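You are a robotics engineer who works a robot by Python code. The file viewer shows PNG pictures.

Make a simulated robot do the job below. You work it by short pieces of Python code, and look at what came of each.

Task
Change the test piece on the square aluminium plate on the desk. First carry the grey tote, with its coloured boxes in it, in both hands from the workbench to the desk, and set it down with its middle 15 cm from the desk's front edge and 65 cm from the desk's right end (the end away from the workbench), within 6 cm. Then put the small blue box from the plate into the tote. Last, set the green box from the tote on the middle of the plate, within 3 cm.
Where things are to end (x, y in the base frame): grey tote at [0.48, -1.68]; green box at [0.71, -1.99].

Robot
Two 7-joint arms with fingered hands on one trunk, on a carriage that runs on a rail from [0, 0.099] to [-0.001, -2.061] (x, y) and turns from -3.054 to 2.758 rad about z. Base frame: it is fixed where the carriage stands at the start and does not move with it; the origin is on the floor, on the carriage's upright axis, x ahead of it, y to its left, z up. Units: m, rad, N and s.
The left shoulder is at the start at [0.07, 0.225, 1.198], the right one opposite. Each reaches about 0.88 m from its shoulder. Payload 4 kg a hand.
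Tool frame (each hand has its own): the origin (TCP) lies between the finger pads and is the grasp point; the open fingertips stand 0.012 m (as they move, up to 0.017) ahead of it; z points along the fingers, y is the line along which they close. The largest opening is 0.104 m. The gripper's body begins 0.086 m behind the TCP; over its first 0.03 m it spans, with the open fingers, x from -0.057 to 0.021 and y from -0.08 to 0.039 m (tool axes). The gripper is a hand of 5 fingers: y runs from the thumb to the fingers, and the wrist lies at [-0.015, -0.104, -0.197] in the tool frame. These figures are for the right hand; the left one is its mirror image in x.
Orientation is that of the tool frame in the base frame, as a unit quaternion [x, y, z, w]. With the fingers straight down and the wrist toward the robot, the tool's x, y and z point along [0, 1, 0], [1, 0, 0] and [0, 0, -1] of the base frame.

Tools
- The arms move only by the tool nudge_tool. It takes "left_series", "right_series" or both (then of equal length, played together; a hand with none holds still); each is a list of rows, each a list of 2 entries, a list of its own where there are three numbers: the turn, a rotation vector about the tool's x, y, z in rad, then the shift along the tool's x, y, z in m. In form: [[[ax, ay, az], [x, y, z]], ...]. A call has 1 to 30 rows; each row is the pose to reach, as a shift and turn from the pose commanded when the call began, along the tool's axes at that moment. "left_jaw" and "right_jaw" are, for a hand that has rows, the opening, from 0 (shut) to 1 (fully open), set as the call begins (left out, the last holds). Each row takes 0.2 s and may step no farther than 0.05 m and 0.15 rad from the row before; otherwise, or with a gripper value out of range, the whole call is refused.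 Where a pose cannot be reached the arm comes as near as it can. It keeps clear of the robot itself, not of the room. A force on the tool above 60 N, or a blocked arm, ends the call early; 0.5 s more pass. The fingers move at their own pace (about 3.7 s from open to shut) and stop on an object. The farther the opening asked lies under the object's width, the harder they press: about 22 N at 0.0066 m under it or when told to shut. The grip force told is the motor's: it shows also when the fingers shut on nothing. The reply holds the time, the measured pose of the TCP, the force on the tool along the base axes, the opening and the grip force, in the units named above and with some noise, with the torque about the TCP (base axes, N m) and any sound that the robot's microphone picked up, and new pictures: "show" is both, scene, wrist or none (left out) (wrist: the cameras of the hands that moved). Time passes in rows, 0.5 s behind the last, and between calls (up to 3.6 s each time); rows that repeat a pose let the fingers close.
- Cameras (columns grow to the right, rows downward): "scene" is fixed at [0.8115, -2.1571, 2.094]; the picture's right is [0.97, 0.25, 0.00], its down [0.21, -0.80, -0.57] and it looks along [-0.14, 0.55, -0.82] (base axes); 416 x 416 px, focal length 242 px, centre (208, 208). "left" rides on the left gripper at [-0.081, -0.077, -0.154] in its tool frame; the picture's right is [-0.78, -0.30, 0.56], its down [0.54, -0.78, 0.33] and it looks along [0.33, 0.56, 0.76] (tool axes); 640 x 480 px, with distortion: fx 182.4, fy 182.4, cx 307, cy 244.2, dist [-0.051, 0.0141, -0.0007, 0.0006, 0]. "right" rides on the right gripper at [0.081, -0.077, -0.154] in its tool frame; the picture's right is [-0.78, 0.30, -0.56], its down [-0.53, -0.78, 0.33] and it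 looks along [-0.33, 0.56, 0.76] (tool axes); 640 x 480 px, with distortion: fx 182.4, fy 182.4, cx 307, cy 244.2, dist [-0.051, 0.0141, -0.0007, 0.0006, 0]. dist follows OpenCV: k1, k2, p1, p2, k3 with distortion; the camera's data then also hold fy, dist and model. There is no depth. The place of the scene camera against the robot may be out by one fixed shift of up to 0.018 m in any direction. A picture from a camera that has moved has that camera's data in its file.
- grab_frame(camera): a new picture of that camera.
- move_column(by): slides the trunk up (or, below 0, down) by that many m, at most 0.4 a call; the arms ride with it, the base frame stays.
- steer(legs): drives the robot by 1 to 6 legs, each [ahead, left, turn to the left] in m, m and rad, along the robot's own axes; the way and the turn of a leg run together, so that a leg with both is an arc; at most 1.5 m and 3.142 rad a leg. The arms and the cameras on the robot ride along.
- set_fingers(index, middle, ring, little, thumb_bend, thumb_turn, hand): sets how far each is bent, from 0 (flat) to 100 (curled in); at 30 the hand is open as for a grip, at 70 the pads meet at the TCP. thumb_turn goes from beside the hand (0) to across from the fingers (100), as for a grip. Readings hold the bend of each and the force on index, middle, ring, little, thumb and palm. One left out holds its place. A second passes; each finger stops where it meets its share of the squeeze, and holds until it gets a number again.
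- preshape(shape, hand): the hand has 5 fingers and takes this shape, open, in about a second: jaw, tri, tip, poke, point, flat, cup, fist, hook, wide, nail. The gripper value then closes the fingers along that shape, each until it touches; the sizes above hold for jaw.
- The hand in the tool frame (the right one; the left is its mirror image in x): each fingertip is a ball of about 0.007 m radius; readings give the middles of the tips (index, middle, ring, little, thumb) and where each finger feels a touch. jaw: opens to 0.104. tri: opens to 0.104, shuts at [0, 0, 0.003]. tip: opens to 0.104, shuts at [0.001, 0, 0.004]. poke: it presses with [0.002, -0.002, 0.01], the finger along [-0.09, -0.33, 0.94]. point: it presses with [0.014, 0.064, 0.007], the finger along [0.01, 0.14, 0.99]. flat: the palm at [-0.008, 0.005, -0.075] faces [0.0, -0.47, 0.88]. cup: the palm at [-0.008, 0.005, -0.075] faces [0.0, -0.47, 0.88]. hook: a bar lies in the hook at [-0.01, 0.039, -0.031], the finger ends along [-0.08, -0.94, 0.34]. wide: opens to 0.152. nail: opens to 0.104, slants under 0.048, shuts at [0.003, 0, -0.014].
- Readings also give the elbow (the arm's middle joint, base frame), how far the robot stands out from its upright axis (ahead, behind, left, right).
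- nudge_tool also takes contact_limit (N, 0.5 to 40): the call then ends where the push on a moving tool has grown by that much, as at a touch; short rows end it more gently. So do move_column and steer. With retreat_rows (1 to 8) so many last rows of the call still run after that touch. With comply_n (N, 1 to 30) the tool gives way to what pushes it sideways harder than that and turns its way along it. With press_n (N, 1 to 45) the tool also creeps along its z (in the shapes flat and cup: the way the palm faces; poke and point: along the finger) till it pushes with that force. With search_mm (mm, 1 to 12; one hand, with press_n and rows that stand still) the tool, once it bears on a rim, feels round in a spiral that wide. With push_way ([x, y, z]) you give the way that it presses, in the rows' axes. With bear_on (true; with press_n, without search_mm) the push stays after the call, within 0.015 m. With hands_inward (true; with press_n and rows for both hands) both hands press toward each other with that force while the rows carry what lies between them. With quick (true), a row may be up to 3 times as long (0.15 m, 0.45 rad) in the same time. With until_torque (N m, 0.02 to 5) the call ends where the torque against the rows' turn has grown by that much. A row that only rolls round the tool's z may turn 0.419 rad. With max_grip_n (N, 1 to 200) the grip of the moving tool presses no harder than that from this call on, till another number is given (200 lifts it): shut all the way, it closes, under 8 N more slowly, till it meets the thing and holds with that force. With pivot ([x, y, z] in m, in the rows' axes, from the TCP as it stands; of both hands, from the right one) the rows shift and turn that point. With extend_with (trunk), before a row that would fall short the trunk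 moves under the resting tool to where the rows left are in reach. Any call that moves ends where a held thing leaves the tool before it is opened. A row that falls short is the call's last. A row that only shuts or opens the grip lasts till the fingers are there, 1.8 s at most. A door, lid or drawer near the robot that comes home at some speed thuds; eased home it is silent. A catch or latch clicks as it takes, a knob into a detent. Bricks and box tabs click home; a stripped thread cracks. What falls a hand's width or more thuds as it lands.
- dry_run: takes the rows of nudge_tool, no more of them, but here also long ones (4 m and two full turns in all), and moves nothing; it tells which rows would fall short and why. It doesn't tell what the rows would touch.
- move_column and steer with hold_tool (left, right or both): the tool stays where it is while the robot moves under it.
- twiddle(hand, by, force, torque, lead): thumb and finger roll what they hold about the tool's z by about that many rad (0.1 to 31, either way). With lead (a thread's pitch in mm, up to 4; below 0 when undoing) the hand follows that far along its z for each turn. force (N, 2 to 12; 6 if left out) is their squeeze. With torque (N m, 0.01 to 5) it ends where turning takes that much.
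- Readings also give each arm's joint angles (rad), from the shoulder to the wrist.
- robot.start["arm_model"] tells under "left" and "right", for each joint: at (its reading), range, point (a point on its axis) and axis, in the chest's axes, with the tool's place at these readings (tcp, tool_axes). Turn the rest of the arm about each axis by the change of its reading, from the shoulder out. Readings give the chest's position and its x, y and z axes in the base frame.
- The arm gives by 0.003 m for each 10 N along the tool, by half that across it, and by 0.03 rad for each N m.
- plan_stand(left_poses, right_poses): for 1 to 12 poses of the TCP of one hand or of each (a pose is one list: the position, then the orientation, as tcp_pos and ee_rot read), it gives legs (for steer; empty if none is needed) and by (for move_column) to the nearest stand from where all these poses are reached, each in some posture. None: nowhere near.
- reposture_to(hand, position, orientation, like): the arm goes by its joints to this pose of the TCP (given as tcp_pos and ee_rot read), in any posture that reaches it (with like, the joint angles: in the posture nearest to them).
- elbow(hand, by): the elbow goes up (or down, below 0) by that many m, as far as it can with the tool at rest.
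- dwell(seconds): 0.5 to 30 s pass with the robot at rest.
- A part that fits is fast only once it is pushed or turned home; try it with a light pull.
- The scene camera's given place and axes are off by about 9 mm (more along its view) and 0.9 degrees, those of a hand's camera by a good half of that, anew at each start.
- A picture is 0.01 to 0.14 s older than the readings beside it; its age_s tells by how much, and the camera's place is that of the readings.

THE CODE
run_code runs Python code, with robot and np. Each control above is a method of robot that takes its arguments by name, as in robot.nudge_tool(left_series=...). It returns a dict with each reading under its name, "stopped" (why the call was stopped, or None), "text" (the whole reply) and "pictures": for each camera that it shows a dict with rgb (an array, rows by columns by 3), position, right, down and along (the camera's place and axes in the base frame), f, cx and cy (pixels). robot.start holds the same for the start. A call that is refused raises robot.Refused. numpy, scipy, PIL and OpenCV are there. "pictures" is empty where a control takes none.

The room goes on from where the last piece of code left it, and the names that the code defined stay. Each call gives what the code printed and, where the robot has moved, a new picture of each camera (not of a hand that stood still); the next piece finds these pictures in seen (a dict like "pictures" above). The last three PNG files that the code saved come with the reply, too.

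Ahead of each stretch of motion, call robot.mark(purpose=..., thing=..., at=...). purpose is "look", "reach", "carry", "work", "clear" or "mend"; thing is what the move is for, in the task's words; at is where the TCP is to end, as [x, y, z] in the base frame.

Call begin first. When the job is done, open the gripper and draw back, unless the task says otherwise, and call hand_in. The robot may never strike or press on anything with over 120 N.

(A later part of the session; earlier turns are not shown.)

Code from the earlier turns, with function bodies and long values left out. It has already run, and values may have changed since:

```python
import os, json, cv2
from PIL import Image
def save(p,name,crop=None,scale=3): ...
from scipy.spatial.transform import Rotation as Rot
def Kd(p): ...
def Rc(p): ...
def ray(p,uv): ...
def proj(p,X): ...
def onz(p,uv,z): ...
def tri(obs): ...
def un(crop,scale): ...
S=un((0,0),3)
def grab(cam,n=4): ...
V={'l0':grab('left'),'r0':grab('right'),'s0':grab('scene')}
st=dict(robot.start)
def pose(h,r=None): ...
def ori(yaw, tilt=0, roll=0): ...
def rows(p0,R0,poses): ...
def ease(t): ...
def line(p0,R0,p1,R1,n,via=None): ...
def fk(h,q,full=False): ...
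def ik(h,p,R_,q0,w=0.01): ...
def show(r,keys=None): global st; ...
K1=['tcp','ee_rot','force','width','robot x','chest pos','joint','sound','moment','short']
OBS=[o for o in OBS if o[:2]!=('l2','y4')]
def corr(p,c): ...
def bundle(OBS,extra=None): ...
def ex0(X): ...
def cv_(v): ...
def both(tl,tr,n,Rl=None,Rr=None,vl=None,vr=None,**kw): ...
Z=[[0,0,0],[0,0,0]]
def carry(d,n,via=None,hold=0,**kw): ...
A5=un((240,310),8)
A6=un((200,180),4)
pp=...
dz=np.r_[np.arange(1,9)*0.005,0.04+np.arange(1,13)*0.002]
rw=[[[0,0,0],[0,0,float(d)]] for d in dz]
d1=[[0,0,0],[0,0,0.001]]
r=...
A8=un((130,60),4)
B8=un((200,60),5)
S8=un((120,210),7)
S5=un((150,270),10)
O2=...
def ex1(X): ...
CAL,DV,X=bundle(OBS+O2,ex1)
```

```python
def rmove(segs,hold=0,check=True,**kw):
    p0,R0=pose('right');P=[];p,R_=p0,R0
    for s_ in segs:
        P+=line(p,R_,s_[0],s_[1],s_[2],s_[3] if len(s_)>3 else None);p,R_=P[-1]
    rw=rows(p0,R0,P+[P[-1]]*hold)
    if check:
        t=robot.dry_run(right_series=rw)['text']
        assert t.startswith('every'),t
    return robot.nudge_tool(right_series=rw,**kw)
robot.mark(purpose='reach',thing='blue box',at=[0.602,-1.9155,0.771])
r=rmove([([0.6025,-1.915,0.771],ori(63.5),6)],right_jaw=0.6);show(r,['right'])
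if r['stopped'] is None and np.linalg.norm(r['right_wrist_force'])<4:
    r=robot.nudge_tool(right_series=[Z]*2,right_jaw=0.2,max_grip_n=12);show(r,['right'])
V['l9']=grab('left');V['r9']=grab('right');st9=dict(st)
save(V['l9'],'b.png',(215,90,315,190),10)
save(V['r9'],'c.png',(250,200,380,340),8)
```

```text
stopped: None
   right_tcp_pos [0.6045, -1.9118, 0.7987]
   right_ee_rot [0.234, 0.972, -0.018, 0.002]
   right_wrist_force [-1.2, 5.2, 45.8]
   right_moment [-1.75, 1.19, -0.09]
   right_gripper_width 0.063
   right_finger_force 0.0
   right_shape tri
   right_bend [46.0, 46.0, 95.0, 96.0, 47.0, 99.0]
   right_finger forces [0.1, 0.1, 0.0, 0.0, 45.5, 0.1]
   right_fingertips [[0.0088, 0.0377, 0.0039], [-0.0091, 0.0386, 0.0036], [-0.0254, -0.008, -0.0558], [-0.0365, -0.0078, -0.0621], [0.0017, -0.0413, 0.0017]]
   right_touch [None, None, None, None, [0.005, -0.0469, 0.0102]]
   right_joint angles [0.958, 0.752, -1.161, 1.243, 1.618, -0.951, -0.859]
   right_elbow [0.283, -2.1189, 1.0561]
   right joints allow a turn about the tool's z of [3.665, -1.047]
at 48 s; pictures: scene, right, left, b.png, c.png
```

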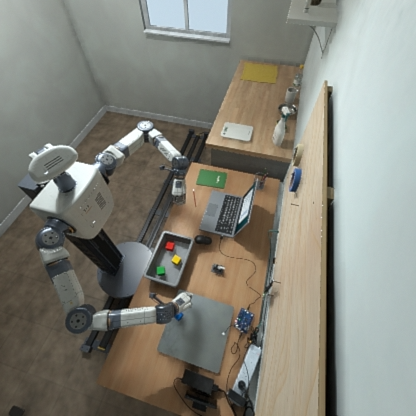

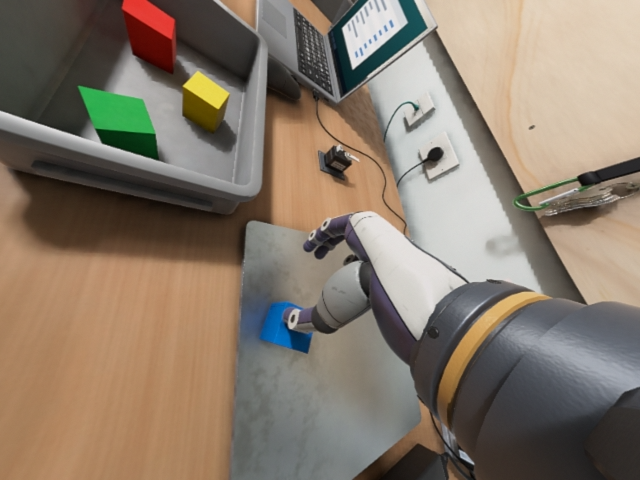

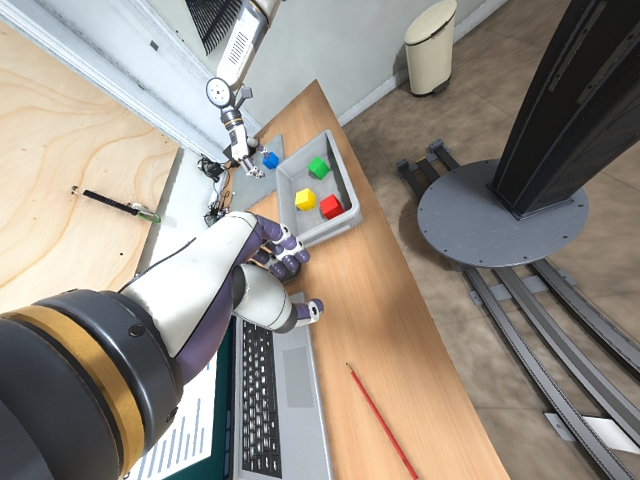

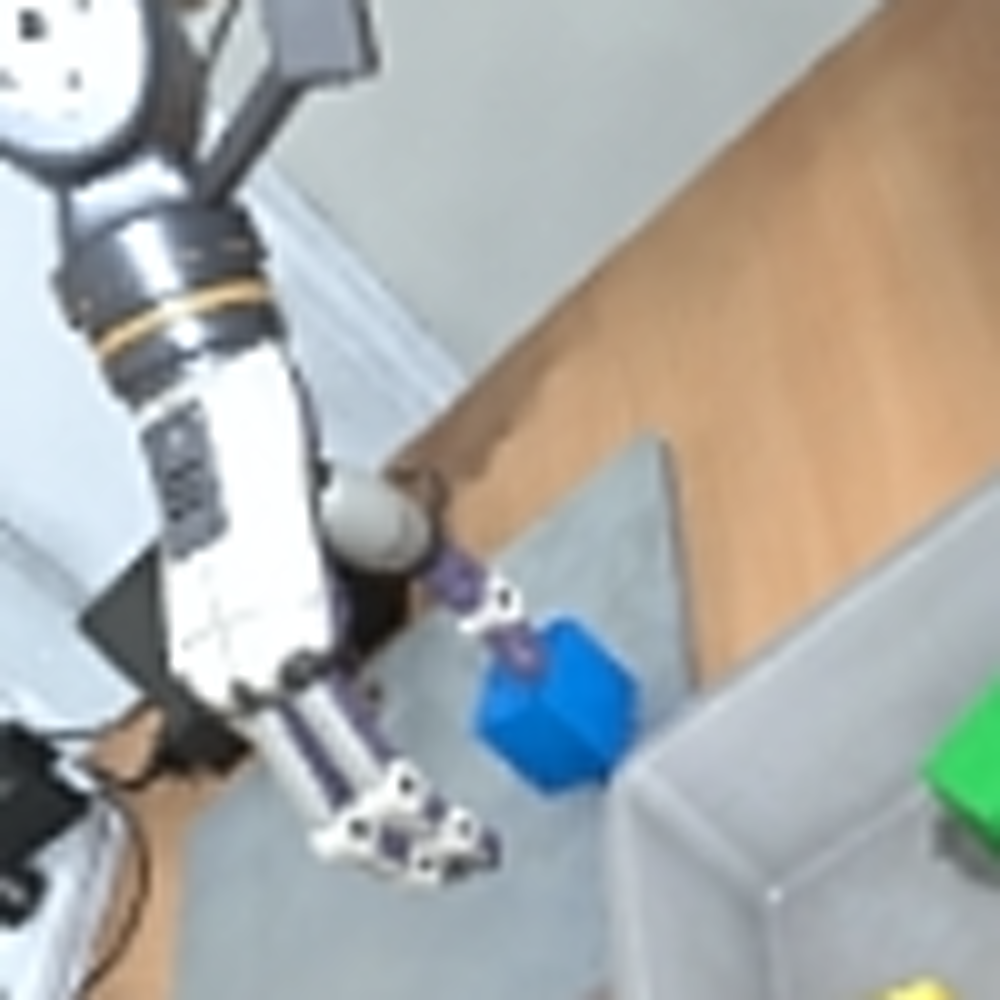

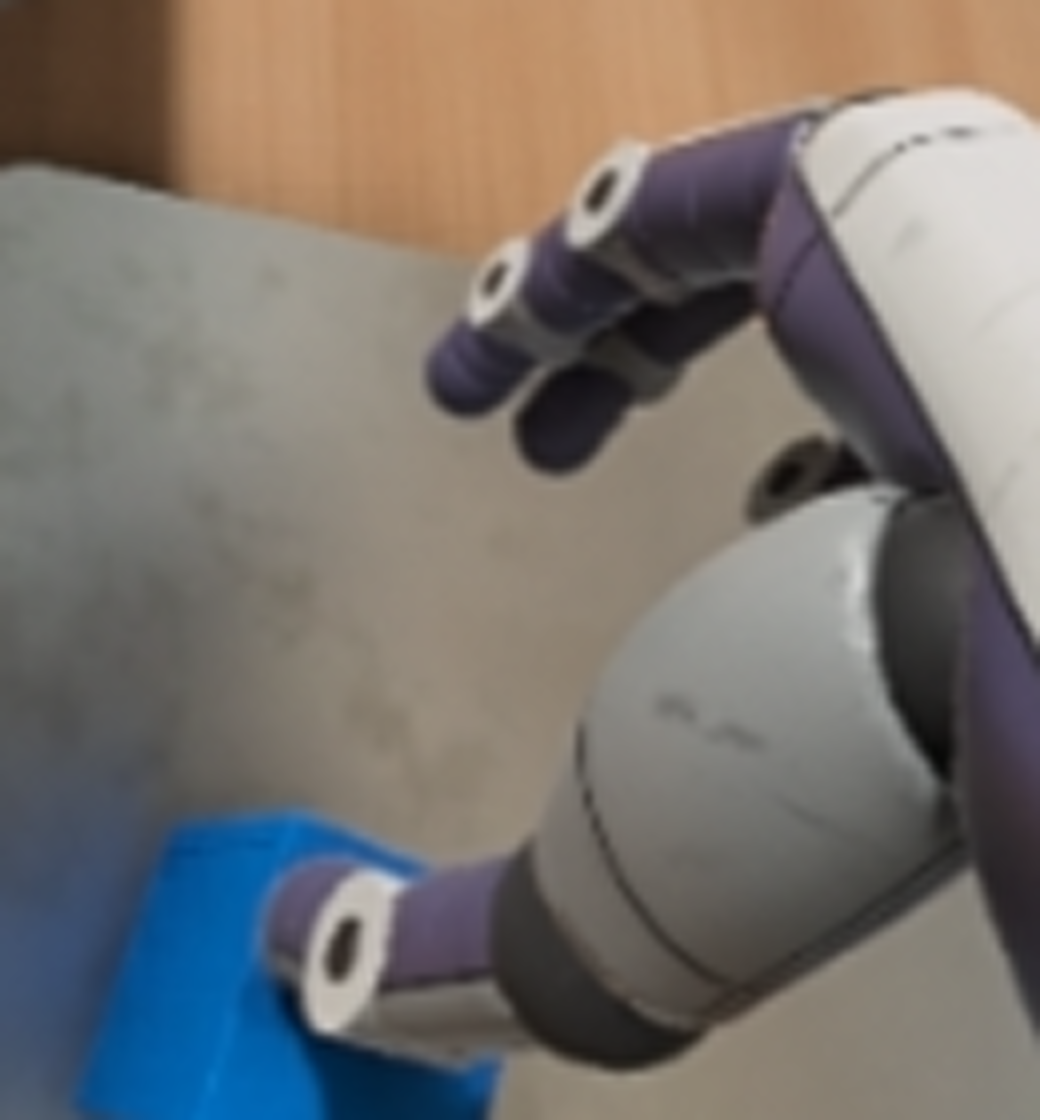

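```python
l9,r9=cv_('l9'),cv_('r9')
A9=un((250,200),8)
print(onz(r9,A9(297,813),.7865),onz(r9,A9(172,830),.746),onz(r9,(308,353),.7865),onz(r9,(260,339),.746))
robot.mark(purpose='mend',thing='blue box',at=[0.6025,-1.915,0.825])
r=robot.nudge_tool(right_series=[[[0,0,0],[0,0,-d]] for d in(0.012,0.026,0.042,0.054)]);show(r,['right','sound'])
V['l10']=grab('left');V['r10']=grab('right');V['s10']=grab('scene')
save(V['l10'],'b.png',(215,110,315,210),10)
save(V['r10'],'c.png',(235,270,335,370),10)
save(V['s10'],'a.png',(120,210,250,380),7)
```

```text
[ 0.5874 -1.934   0.7865] [ 0.5874 -1.9347  0.746 ] [ 0.6094 -1.9857  0.7865] [ 0.5739 -1.972   0.746 ]
stopped: None
   right_tcp_pos [0.6034, -1.916, 0.8242]
   right_ee_rot [0.229, 0.973, -0.001, 0.0]
   right_wrist_force [-0.4, -0.8, -0.7]
   right_moment [0.04, 0.0, -0.02]
   right_gripper_width 0.0622
   right_finger_force 0.1
   right_shape tri
   right_bend [46.0, 46.0, 95.0, 96.0, 46.0, 100.0]
   right_finger forces [0.0, 0.0, 0.0, 0.1, 0.0, 0.0]
   right_fingertips [[0.0088, 0.0377, 0.0039], [-0.0091, 0.0386, 0.0036], [-0.0254, -0.008, -0.0558], [-0.0365, -0.0078, -0.0621], [-0.0002, -0.0391, 0.0024]]
   right_joint angles [0.962, 0.808, -1.119, 1.326, 1.644, -0.983, -0.838]
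   right_elbow [0.272, -2.1353, 1.0658]
   right joints allow a turn about the tool's z of [3.84, -1.571]
at 49 s; pictures: scene, right, left, b.png, c.png, a.png
```

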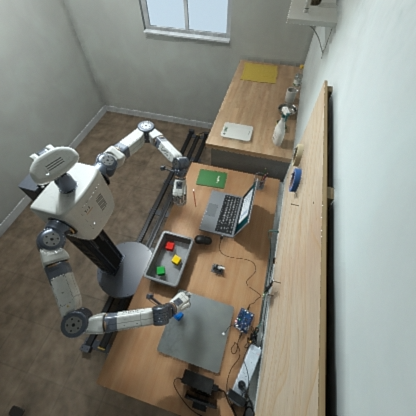

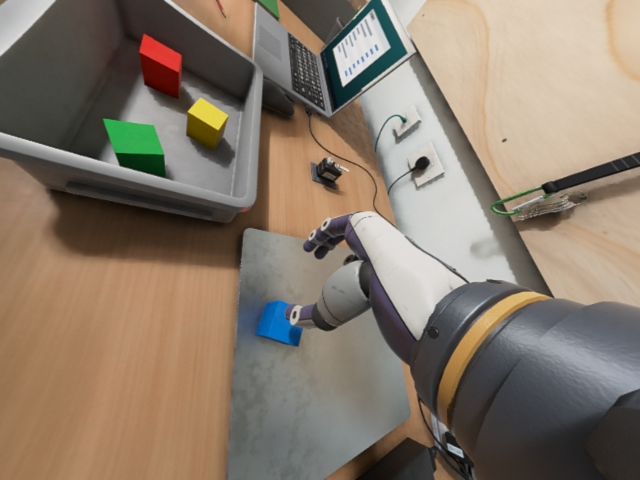

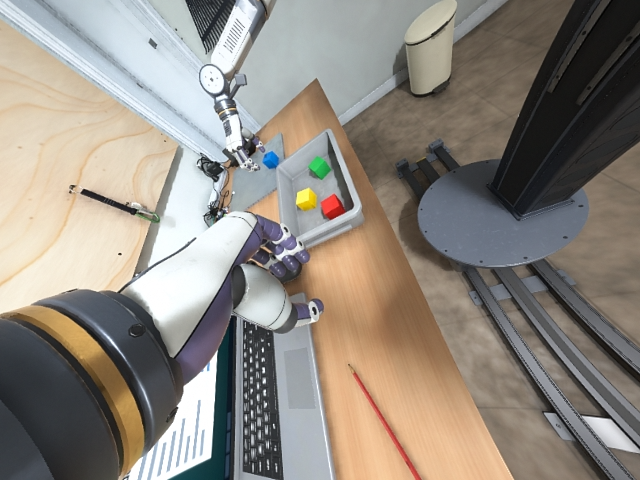

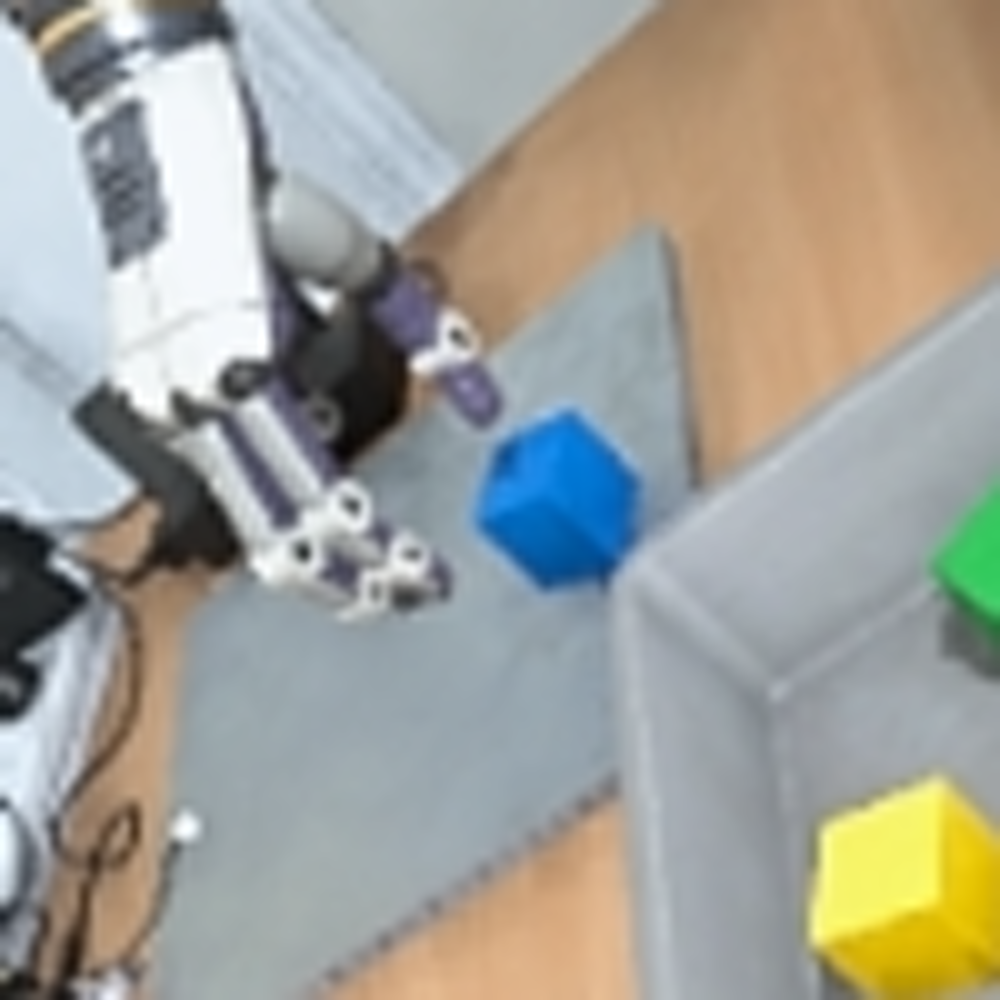

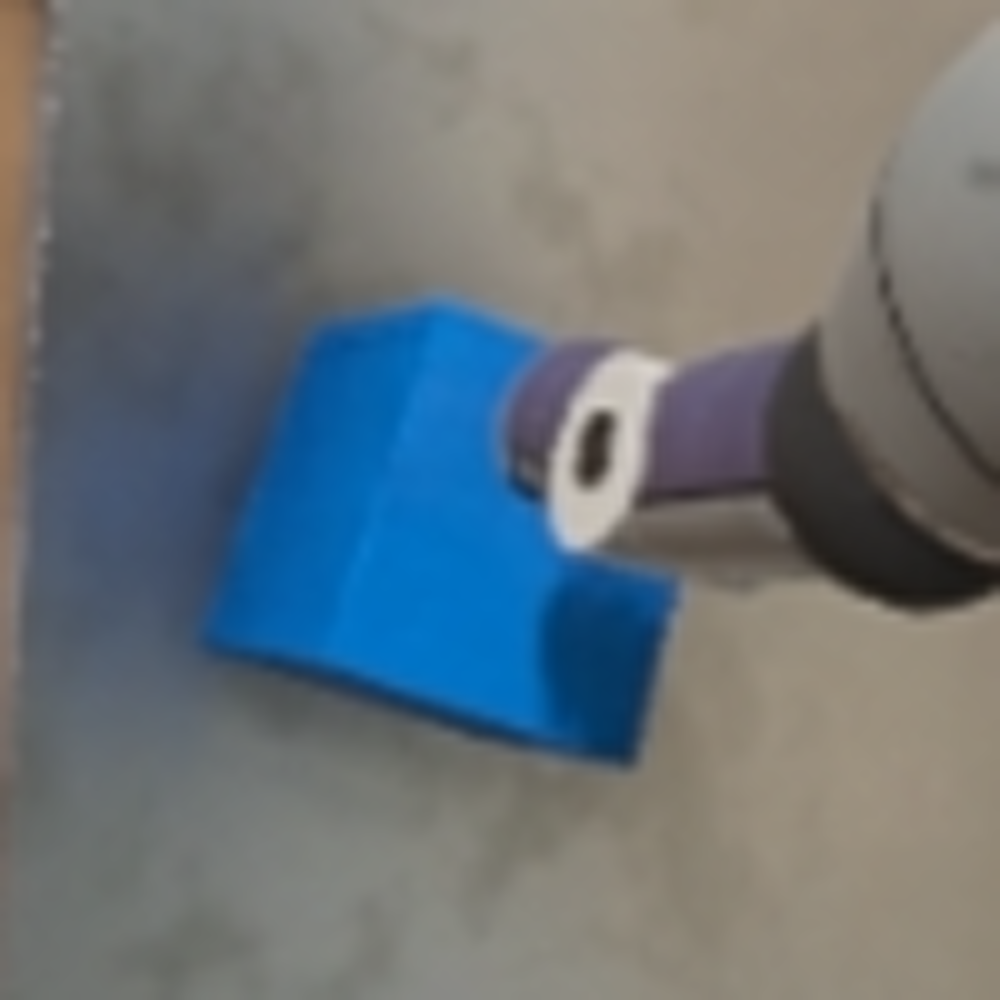

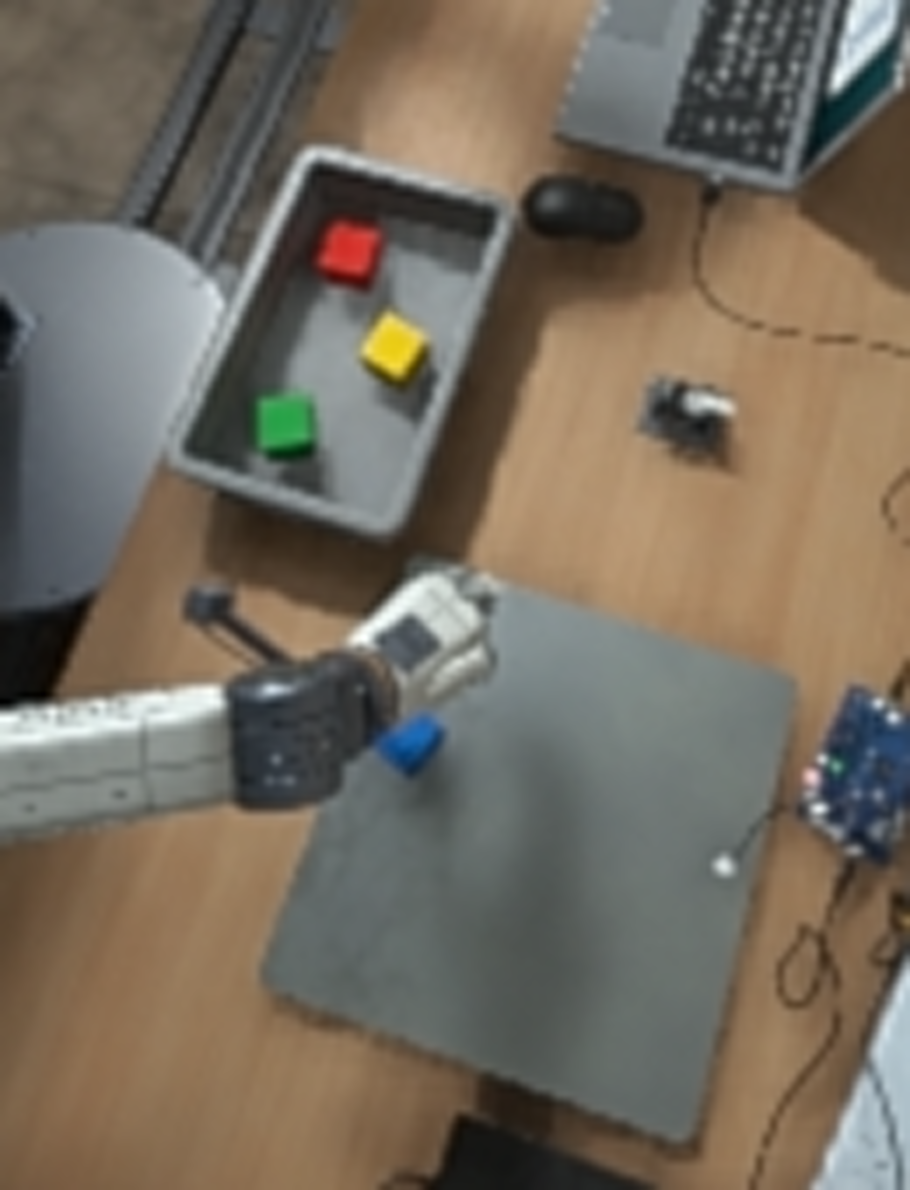

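```python
l10,r10=cv_('l10'),cv_('r10');A10=un((235,270),10);B10=un((215,110),10)
c=np.array([onz(r10,A10(440,295),.7865),onz(r10,A10(636,770),.7865),onz(r10,A10(325,658),.7865)])
print(c,onz(r10,A10(310,327),.746),onz(r10,A10(198,645),.746),onz(r10,A10(678,590),.7865))
bc=(c[0]+c[1])/2;e1=c[0]-c[2];e2=c[1]-c[2]
print(bc,np.degrees(np.arctan2(e1[1],e1[0])),np.degrees(np.arctan2(e2[1],e2[0]))+90)
print(onz(l10,B10(472,513),.7865),onz(l10,B10(570,408),.7865))
# finger joints in the tool frame
p,R_=pose('right');A9=un((250,200),8)
for n,u,v in [('PIP',(600,193),(347,507)),('DIP',(496,278),(410,553)),('IP',None,(457,338))]:
    Xj,e=tri([(r10,A9(*u) if u else A10(595,452)),(l10,B10(*v))]);print(n,R_.inv().apply(Xj-p),e)
```

```text
[[ 0.5884 -1.9335  0.7865]
 [ 0.6107 -1.9862  0.7865]
 [ 0.574  -1.9699  0.7865]] [ 0.5888 -1.9339  0.746 ] [ 0.574  -1.9708  0.746 ] [ 0.6178 -1.9681  0.7865]
[ 0.5996 -1.9598  0.7865] 68.3855498462073 66.1088436870161
[ 0.6233 -1.9497  0.7865] [ 0.5728 -1.9636  0.7865]
PIP [ 0.0169  0.0487 -0.0319] [0.0, 0.0]
DIP [ 0.0162  0.0466 -0.007 ] [0.0008, 0.0008]
IP [ 0.006  -0.0422 -0.0118] [0.0, 0.0]
at 49 s; pictures: none, as the robot has not moved
```

```python
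def mask(p,col):
    hsv=cv2.cvtColor(p['rgb'],cv2.COLOR_RGB2HSV);h={'b':(95,120),'g':(50,80)}[col]
    return (hsv[...,0]>h[0])&(hsv[...,0]<h[1])&(hsv[...,1]>150)&(hsv[...,2]>15)
def cubepts(c,yaw):
    Rz=Rot.from_euler('z',yaw,degrees=True)
    return np.array(c)+Rz.apply([[a*.02,b*.02,d*.02] for a in(-1,1) for b in(-1,1) for d in(-1,1)])
def iou(p,col,c,yaw):
    m=np.zeros(p['rgb'].shape[:2],np.uint8);cv2.fillConvexPoly(m,cv2.convexHull(np.round(proj(p,cubepts(c,yaw))*16).astype(np.int32)),1,shift=4)
    k=mask(p,col)&(cv2.dilate(m,np.ones((61,61),np.uint8))>0);m=m>0
    return (k&m).sum()/max(1,(k|m).sum()),(k&m).sum()/max(1,k.sum())
robot.mark(purpose='reach',thing='blue box',at=[0.599,-1.960,0.771])
r=rmove([([0.599,-1.9595,0.806],ori(67.5),5,[[0.600,-1.955,0.824]])],right_jaw=0.75);show(r,['right_tcp','right_wrist'])
V['r11']=grab('right',1);q=iou(cv_('r11'),'b',[0.599,-1.960,0.7665],67.5);print(q)
if q[1]>0.88:
    r=rmove([([0.599,-1.9595,0.771],ori(67.5),7)],right_jaw=0.55,contact_limit=5);show(r,['right_tcp','right_wrist'])
    if r['stopped'] is None and np.linalg.norm(r['right_wrist_force'])<4:
        r=robot.nudge_tool(right_series=[Z]*2,right_jaw=0.2,max_grip_n=12);show(r,['right'])
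V['l12']=grab('left');V['r12']=grab('right');st12=dict(st)
save(V['l12'],'b.png',(215,110,315,210),10)
save(V['r12'],'c.png',(250,200,380,340),8)
```

```text
stopped: None
   right_tcp_pos [0.5968, -1.9596, 0.8073]
   right_wrist_force [0.7, -0.8, 0.0]
(np.float64(0.8625746876697447), np.float64(0.9796421961752005))
stopped: None
   right_tcp_pos [0.5995, -1.959, 0.7714]
   right_wrist_force [-0.6, 0.3, 0.0]
stopped: None
   right_tcp_pos [0.5996, -1.9594, 0.7715]
   right_ee_rot [0.194, 0.981, -0.001, -0.003]
   right_wrist_force [-0.5, -0.4, 0.3]
   right_mean force [0.15, 0.0, 0.13]
   right_moment [-0.01, 0.01, -0.01]
   right_gripper_width 0.0351
   right_finger_force 12.1
   right_shape tri
   right_bend [57.0, 57.0, 100.0, 100.0, 56.0, 100.0]
   right_finger forces [5.8, 5.5, 0.0, 0.0, 11.3, 0.0]
   right_fingertips [[0.0089, 0.024, 0.0043], [-0.0089, 0.0236, 0.0044], [-0.0254, -0.007, -0.0609], [-0.0356, -0.008, -0.0685], [-0.0003, -0.0261, 0.0028]]
   right_touch [[0.0092, 0.0193, 0.0039], [-0.0096, 0.0194, 0.0044], None, None, [0.0009, -0.0212, 0.0025]]
   right_joint angles [0.901, 0.773, -1.098, 1.114, 1.765, -1.011, -1.154]
   right_elbow [0.2724, -2.1237, 1.0468]
   right joints allow a turn about the tool's z of [3.84, -0.873]
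at 54 s; pictures: scene, right, b.png, c.png
```

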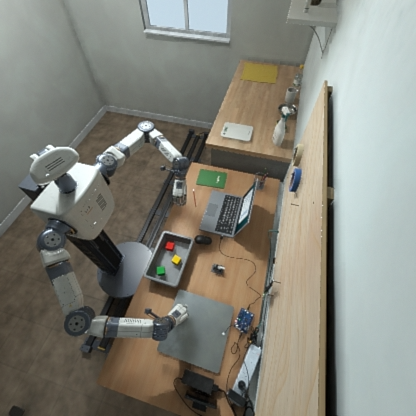

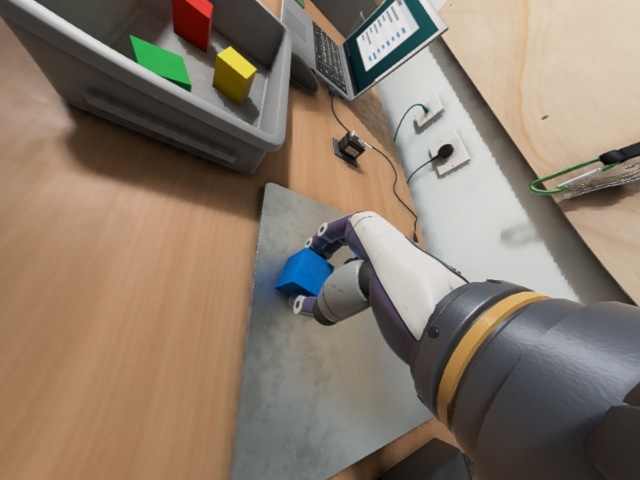

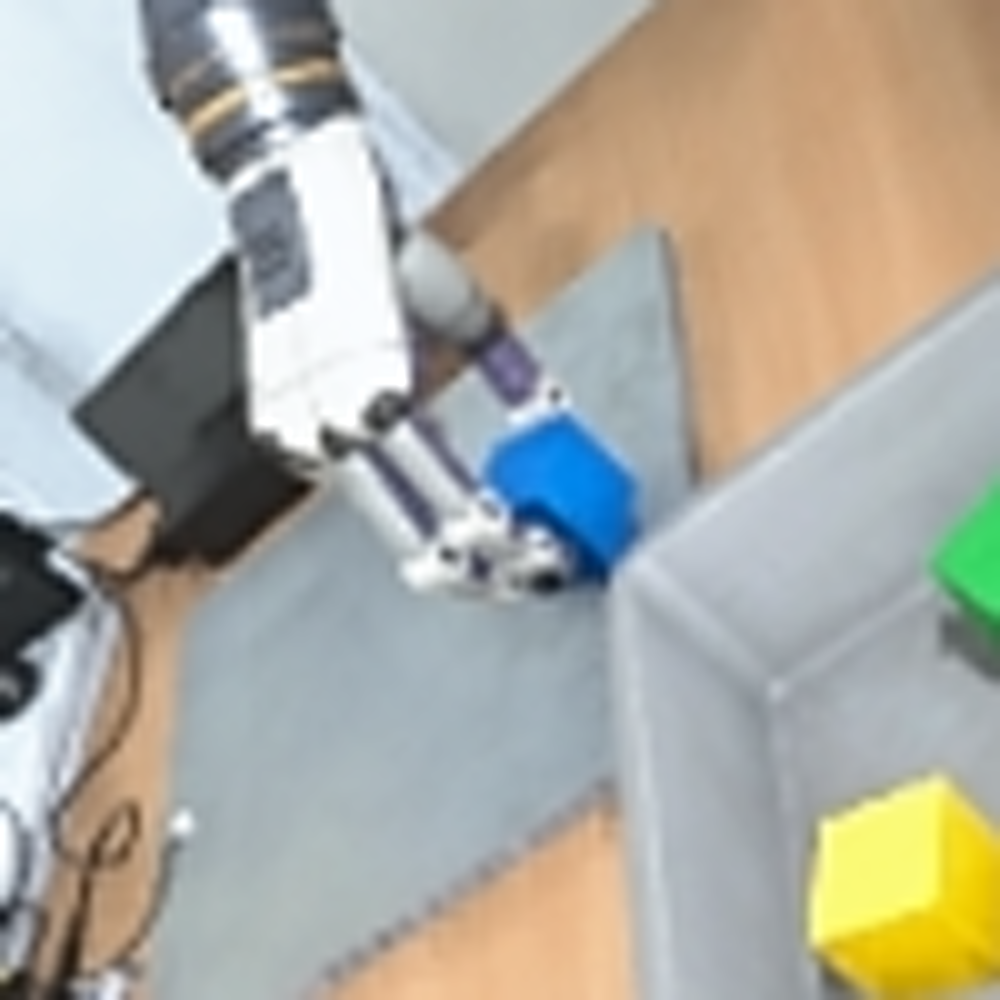

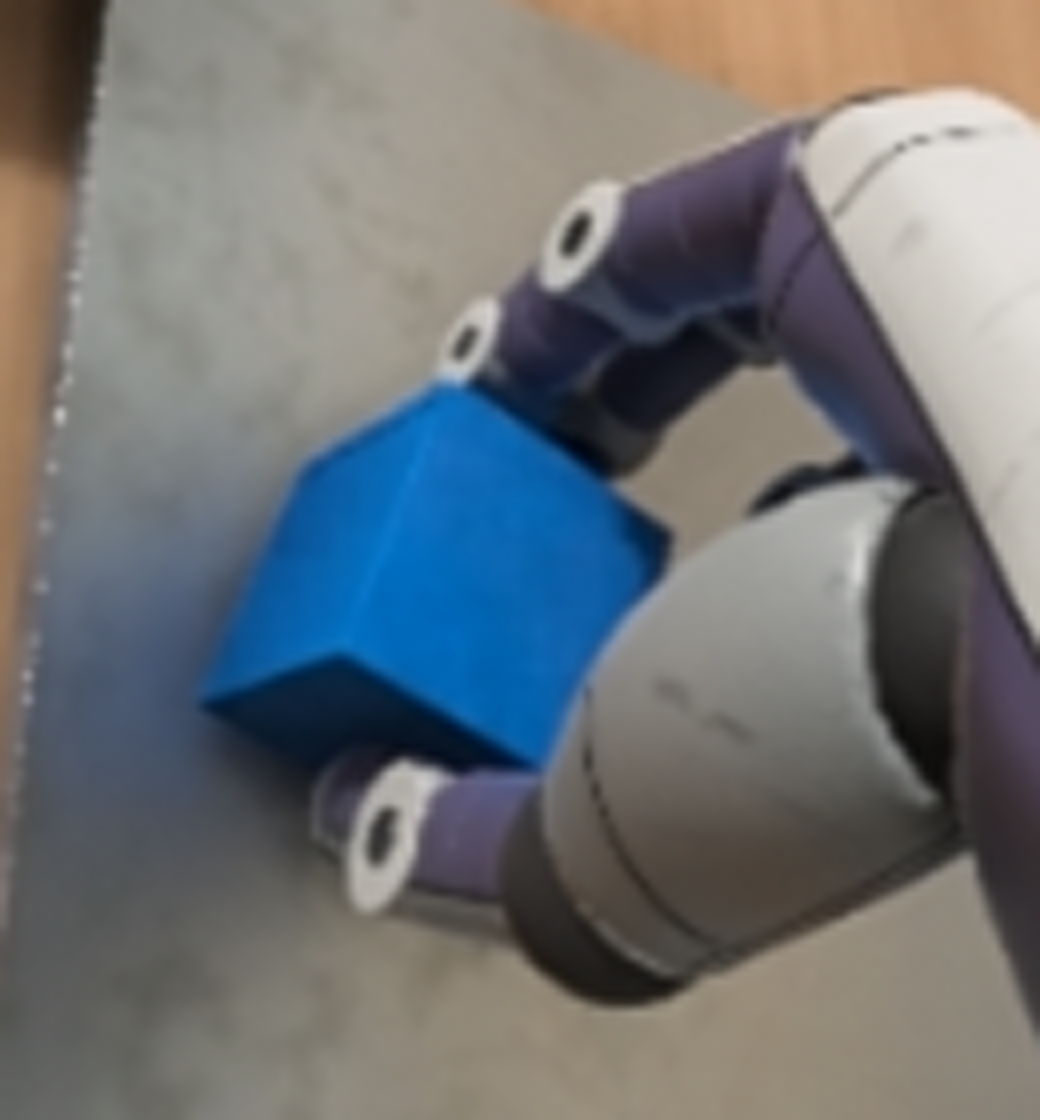

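```python
def handmodel(t):
    k=(t-.031)
    return np.array([[.009,t,.004,.007],[-.009,t,.004,.007],[.009,.041+.8*k,-.006,.008],[-.009,.043+.8*k,-.006,.008],[.009,.045+.5*k,-.03,.009],[-.009,.052+.5*k,-.032,.009],
     [0,-t,.003,.008],[0,-t-.004,-.012,.009],[0,-.036-.6*k,-.045,.014],[-.028,.028,-.026,.009],[-.027,.003,-.034,.008],[-.043,.022,-.04,.009]])
tc=np.array([0.4546,-1.6846]);tyaw=-1.2
cubes={'R':([0.4235,-1.6097],5),'Y':([0.4888,-1.6813],74.5),'G':([0.4273,-1.7635],24.3)}
def r2(a): a=np.radians(a);return np.array([[np.cos(a),-np.sin(a)],[np.sin(a),np.cos(a)]])
def clear(c,yaw,z=0.7645,t=.031,cube=True,skip=(),tilt=0,det=False):
    Hm=handmodel(t)
    if cube: Hm=np.r_[Hm,[[a*.02,b*.02,0,0] for a in(-1,0,1) for b in(-1,0,1)]]
    P=ori(yaw,tilt).apply(Hm[:,:3])+[c[0],c[1],z];q=(P[:,:2]-tc)@r2(tyaw)
    dw=np.minimum(.086-abs(q[:,0]),.135-abs(q[:,1]));hz=np.maximum(0,P[:,2]-.805)
    D={'wall':np.where(hz>0,np.hypot(np.maximum(dw,0),hz),dw)-Hm[:,3]}
    for k,(cc,yy) in cubes.items():
        if k in skip:continue
        q=np.maximum(abs((P[:,:2]-cc)@r2(yy))-.02,0);D[k]=np.sqrt((q**2).sum(1)+np.maximum(0,P[:,2]-.7795)**2)-Hm[:,3]
    if det:return {k:(round(v.min(),4),int(v.argmin())) for k,v in D.items()}
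    return min(v.min() for v in D.values())
for yaw in range(0,111,15):
    for nm,xs,ys in(('farleft',np.arange(.465,.52,.003),np.arange(-1.635,-1.58,.003)),('mid',np.arange(.39,.45,.003),np.arange(-1.715,-1.655,.003))):
        print(yaw,nm,np.round(max((clear((x,y),yaw),x,y) for x in xs for y in ys),4))
print(clear(cubes['G'][0],24.3,t=.037,cube=False,skip='G',det=True))
```

```text
0 farleft [-0.001  0.465 -1.581]
0 mid [ 0.0027  0.42   -1.715 ]
15 farleft [ 0.0037  0.474  -1.632 ]
15 mid [ 0.0029  0.42   -1.658 ]
30 farleft [ 0.0053  0.477  -1.626 ]
30 mid [ 0.0048  0.42   -1.67  ]
45 farleft [ 0.0068  0.48   -1.617 ]
45 mid [ 0.0075  0.414  -1.709 ]
60 farleft [ 0.0058  0.477  -1.626 ]
60 mid [ 0.0116  0.411  -1.694 ]
75 farleft [ 0.0046  0.468  -1.62  ]
75 mid [ 0.0133  0.411  -1.694 ]
90 farleft [ 0.0016  0.489  -1.614 ]
90 mid [ 0.0114  0.405  -1.694 ]
105 farleft [ 0.0037  0.492  -1.617 ]
105 mid [ 0.008  0.414 -1.691]
{'wall': (np.float64(0.011), 8), 'R': (np.float64(0.1019), 4), 'Y': (np.float64(0.0314), 2)}
at 54 s; pictures: none, as the robot has not moved
```

```python
robot.mark(purpose='carry',thing='blue box',at=[0.411,-1.692,0.765])
r=rmove([([0.411,-1.692,0.822],ori(70),16,[[0.5995,-1.959,0.91],[0.411,-1.692,0.93]])]);show(r,['right'])
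V['l13']=grab('left');V['r13']=grab('right');st13=dict(st)
def overlay(v,name,crop,scale,pts):
    p=cv_(v);im=cv2.resize(p['rgb'][crop[1]:crop[3],crop[0]:crop[2]],None,fx=scale,fy=scale,interpolation=cv2.INTER_CUBIC)
    for u in proj(p,pts): cv2.circle(im,tuple(np.round((u-crop[:2]+.5)*scale-.5).astype(int).tolist()),4,(255,0,255),-1)
    Image.fromarray(im).save(name)
pts=np.concatenate([cubepts(list(c)+[.7595],y)[1::2] for c,y in cubes.values()]+[[X[k] for k in('TFR','TFL','TNR','TNL')]])
overlay('l13','b.png',(260,110,380,250),8,pts);overlay('r13','c.png',(170,140,400,390),4,pts)
```

```text
stopped: None
   right_tcp_pos [0.4103, -1.6909, 0.8203]
   right_ee_rot [0.174, 0.985, 0.001, 0.003]
   right_wrist_force [0.4, 0.5, -1.3]
   right_moment [0.0, 0.03, 0.02]
   right_gripper_width 0.0351
   right_finger_force 12.1
   right_shape tri
   right_bend [57.0, 57.0, 100.0, 100.0, 56.0, 100.0]
   right_finger forces [5.7, 5.4, 0.1, 0.1, 11.2, 0.0]
   right_fingertips [[0.0089, 0.024, 0.0043], [-0.0089, 0.0236, 0.0044], [-0.0265, -0.0052, -0.0655], [-0.0372, -0.006, -0.0713], [-0.0003, -0.0261, 0.0028]]
   right_touch [[0.0089, 0.0201, 0.0038], [-0.0088, 0.0193, 0.0045], None, None, [0.0, -0.0214, 0.0026]]
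   right_joint angles [0.855, 0.672, -1.339, 2.03, 0.932, -0.953, 0.063]
   right_elbow [0.2764, -2.0958, 1.0198]
   right joints allow a turn about the tool's z of [1.571, -3.316]
at 58 s; pictures: scene, right, b.png, c.png
```

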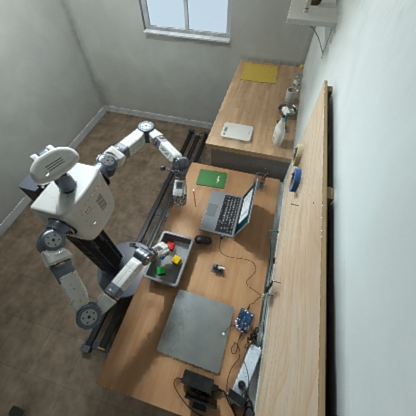

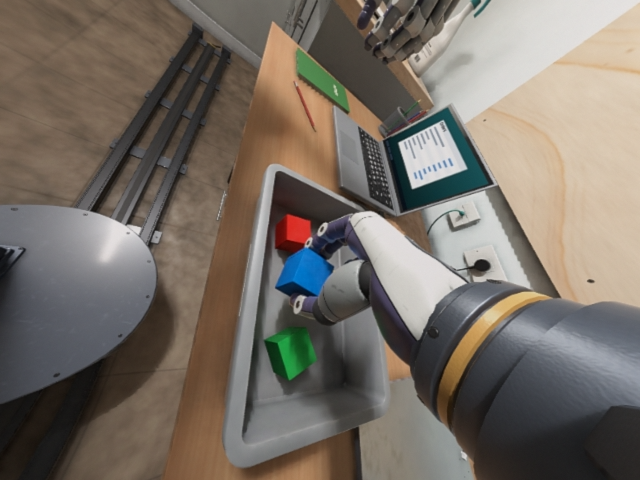

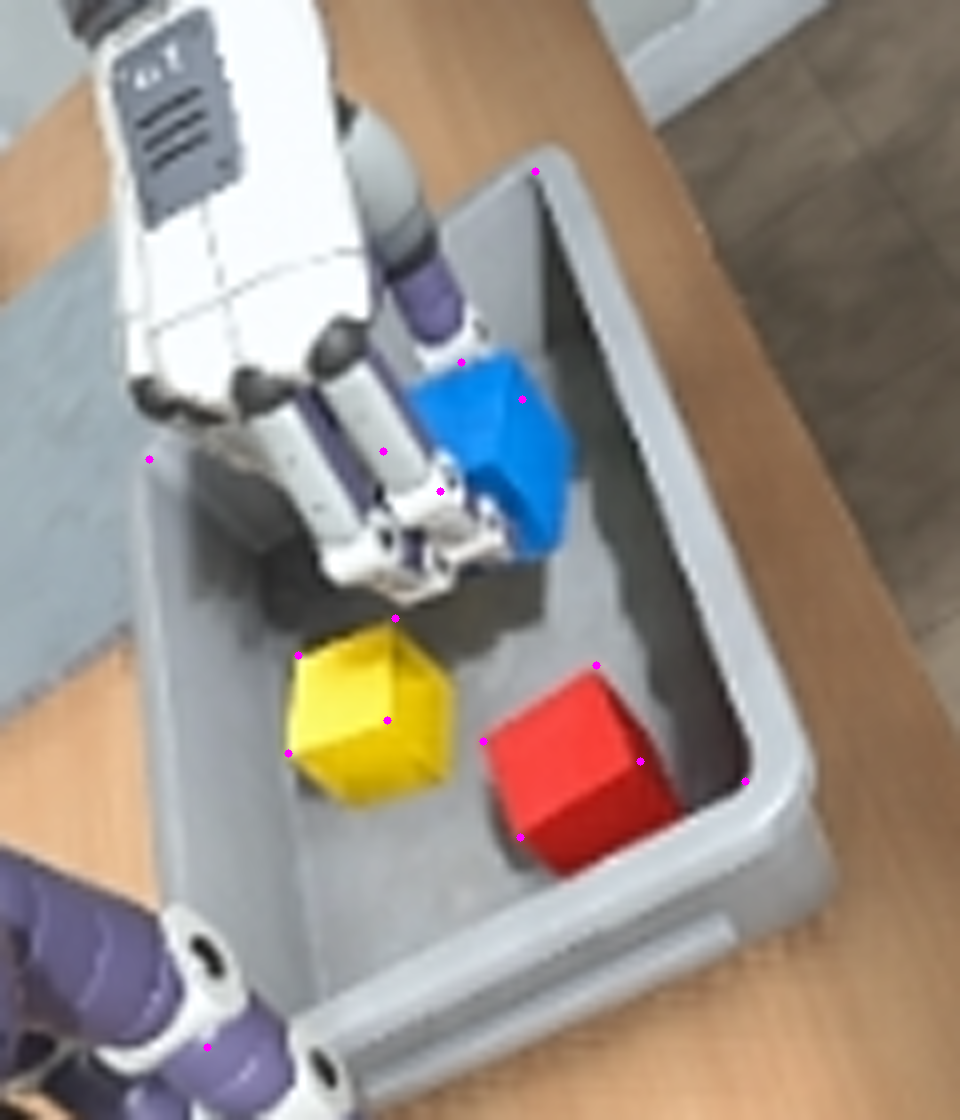

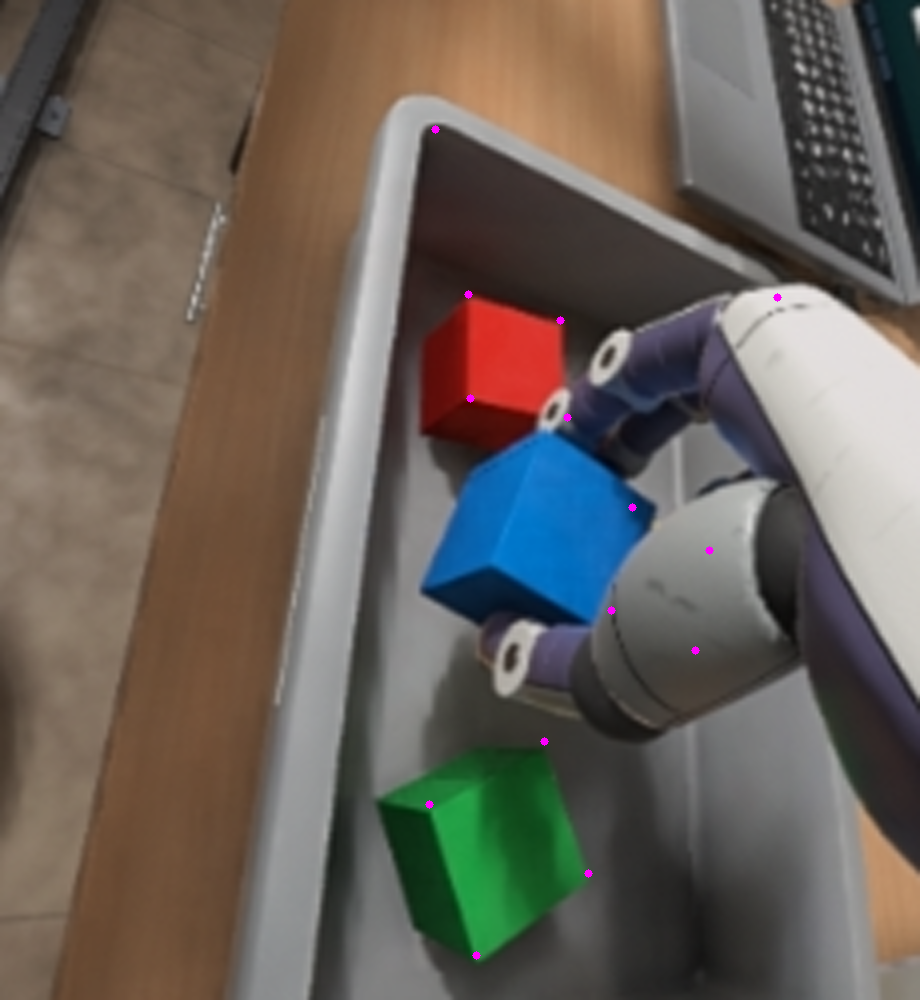

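```python
dz=np.r_[np.arange(1,11)*0.005,0.05+np.arange(1,8)*0.002]
r=robot.nudge_tool(right_series=[[[0,0,0],[0,0,float(d)]] for d in dz],contact_limit=3);show(r,['right_tcp','right_wrist','right_finger f','sound'])
if r['stopped'] and r['right_tcp_pos'][2]<0.771:
    robot.mark(purpose='clear',thing='blue box',at=[0.411,-1.692,0.81])
    r=robot.nudge_tool(right_series=[Z],right_jaw=0.5);show(r,['right'])
V['l14']=grab('left');V['r14']=grab('right')
overlay('l14','b.png',(260,110,380,250),8,pts);overlay('r14','c.png',(170,140,400,420),4,pts)
```

```text
stopped: stopped in row 15 (right hand): the force on the tool changed by as much as was asked; the commanded pose now lies on the row's line, as far along as the tool got
   right_tcp_pos [0.4125, -1.6904, 0.7649]
   right_wrist_force [-0.6, 0.2, 1.1]
   right_finger forces [5.5, 5.8, 0.0, 0.1, 11.4, 0.0]
stopped: None
   right_tcp_pos [0.4123, -1.6916, 0.7644]
   right_ee_rot [0.175, 0.985, 0.001, 0.003]
   right_wrist_force [-0.3, 0.8, -0.3]
   right_mean force [0.01, 0.3, 0.21]
   right_moment [-0.01, 0.01, -0.01]
   right_gripper_width 0.0526
   right_finger_force 0.0
   right_shape tri
   right_bend [50.0, 50.0, 97.0, 97.0, 51.0, 100.0]
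   right_finger forces [0.0, 0.0, 0.0, 0.0, 0.0, 0.1]
   right_fingertips [[0.0094, 0.0335, 0.004], [-0.0088, 0.0331, 0.0047], [-0.0254, -0.007, -0.0583], [-0.0371, -0.0082, -0.0631], [-0.0003, -0.0348, 0.0029]]
   right_joint angles [0.773, 0.648, -1.375, 1.918, 0.871, -0.846, 0.003]
   right_elbow [0.2627, -2.0874, 0.9967]
   right joints allow a turn about the tool's z of [2.094, -3.316]
at 63 s; pictures: scene, right, b.png, c.png
```

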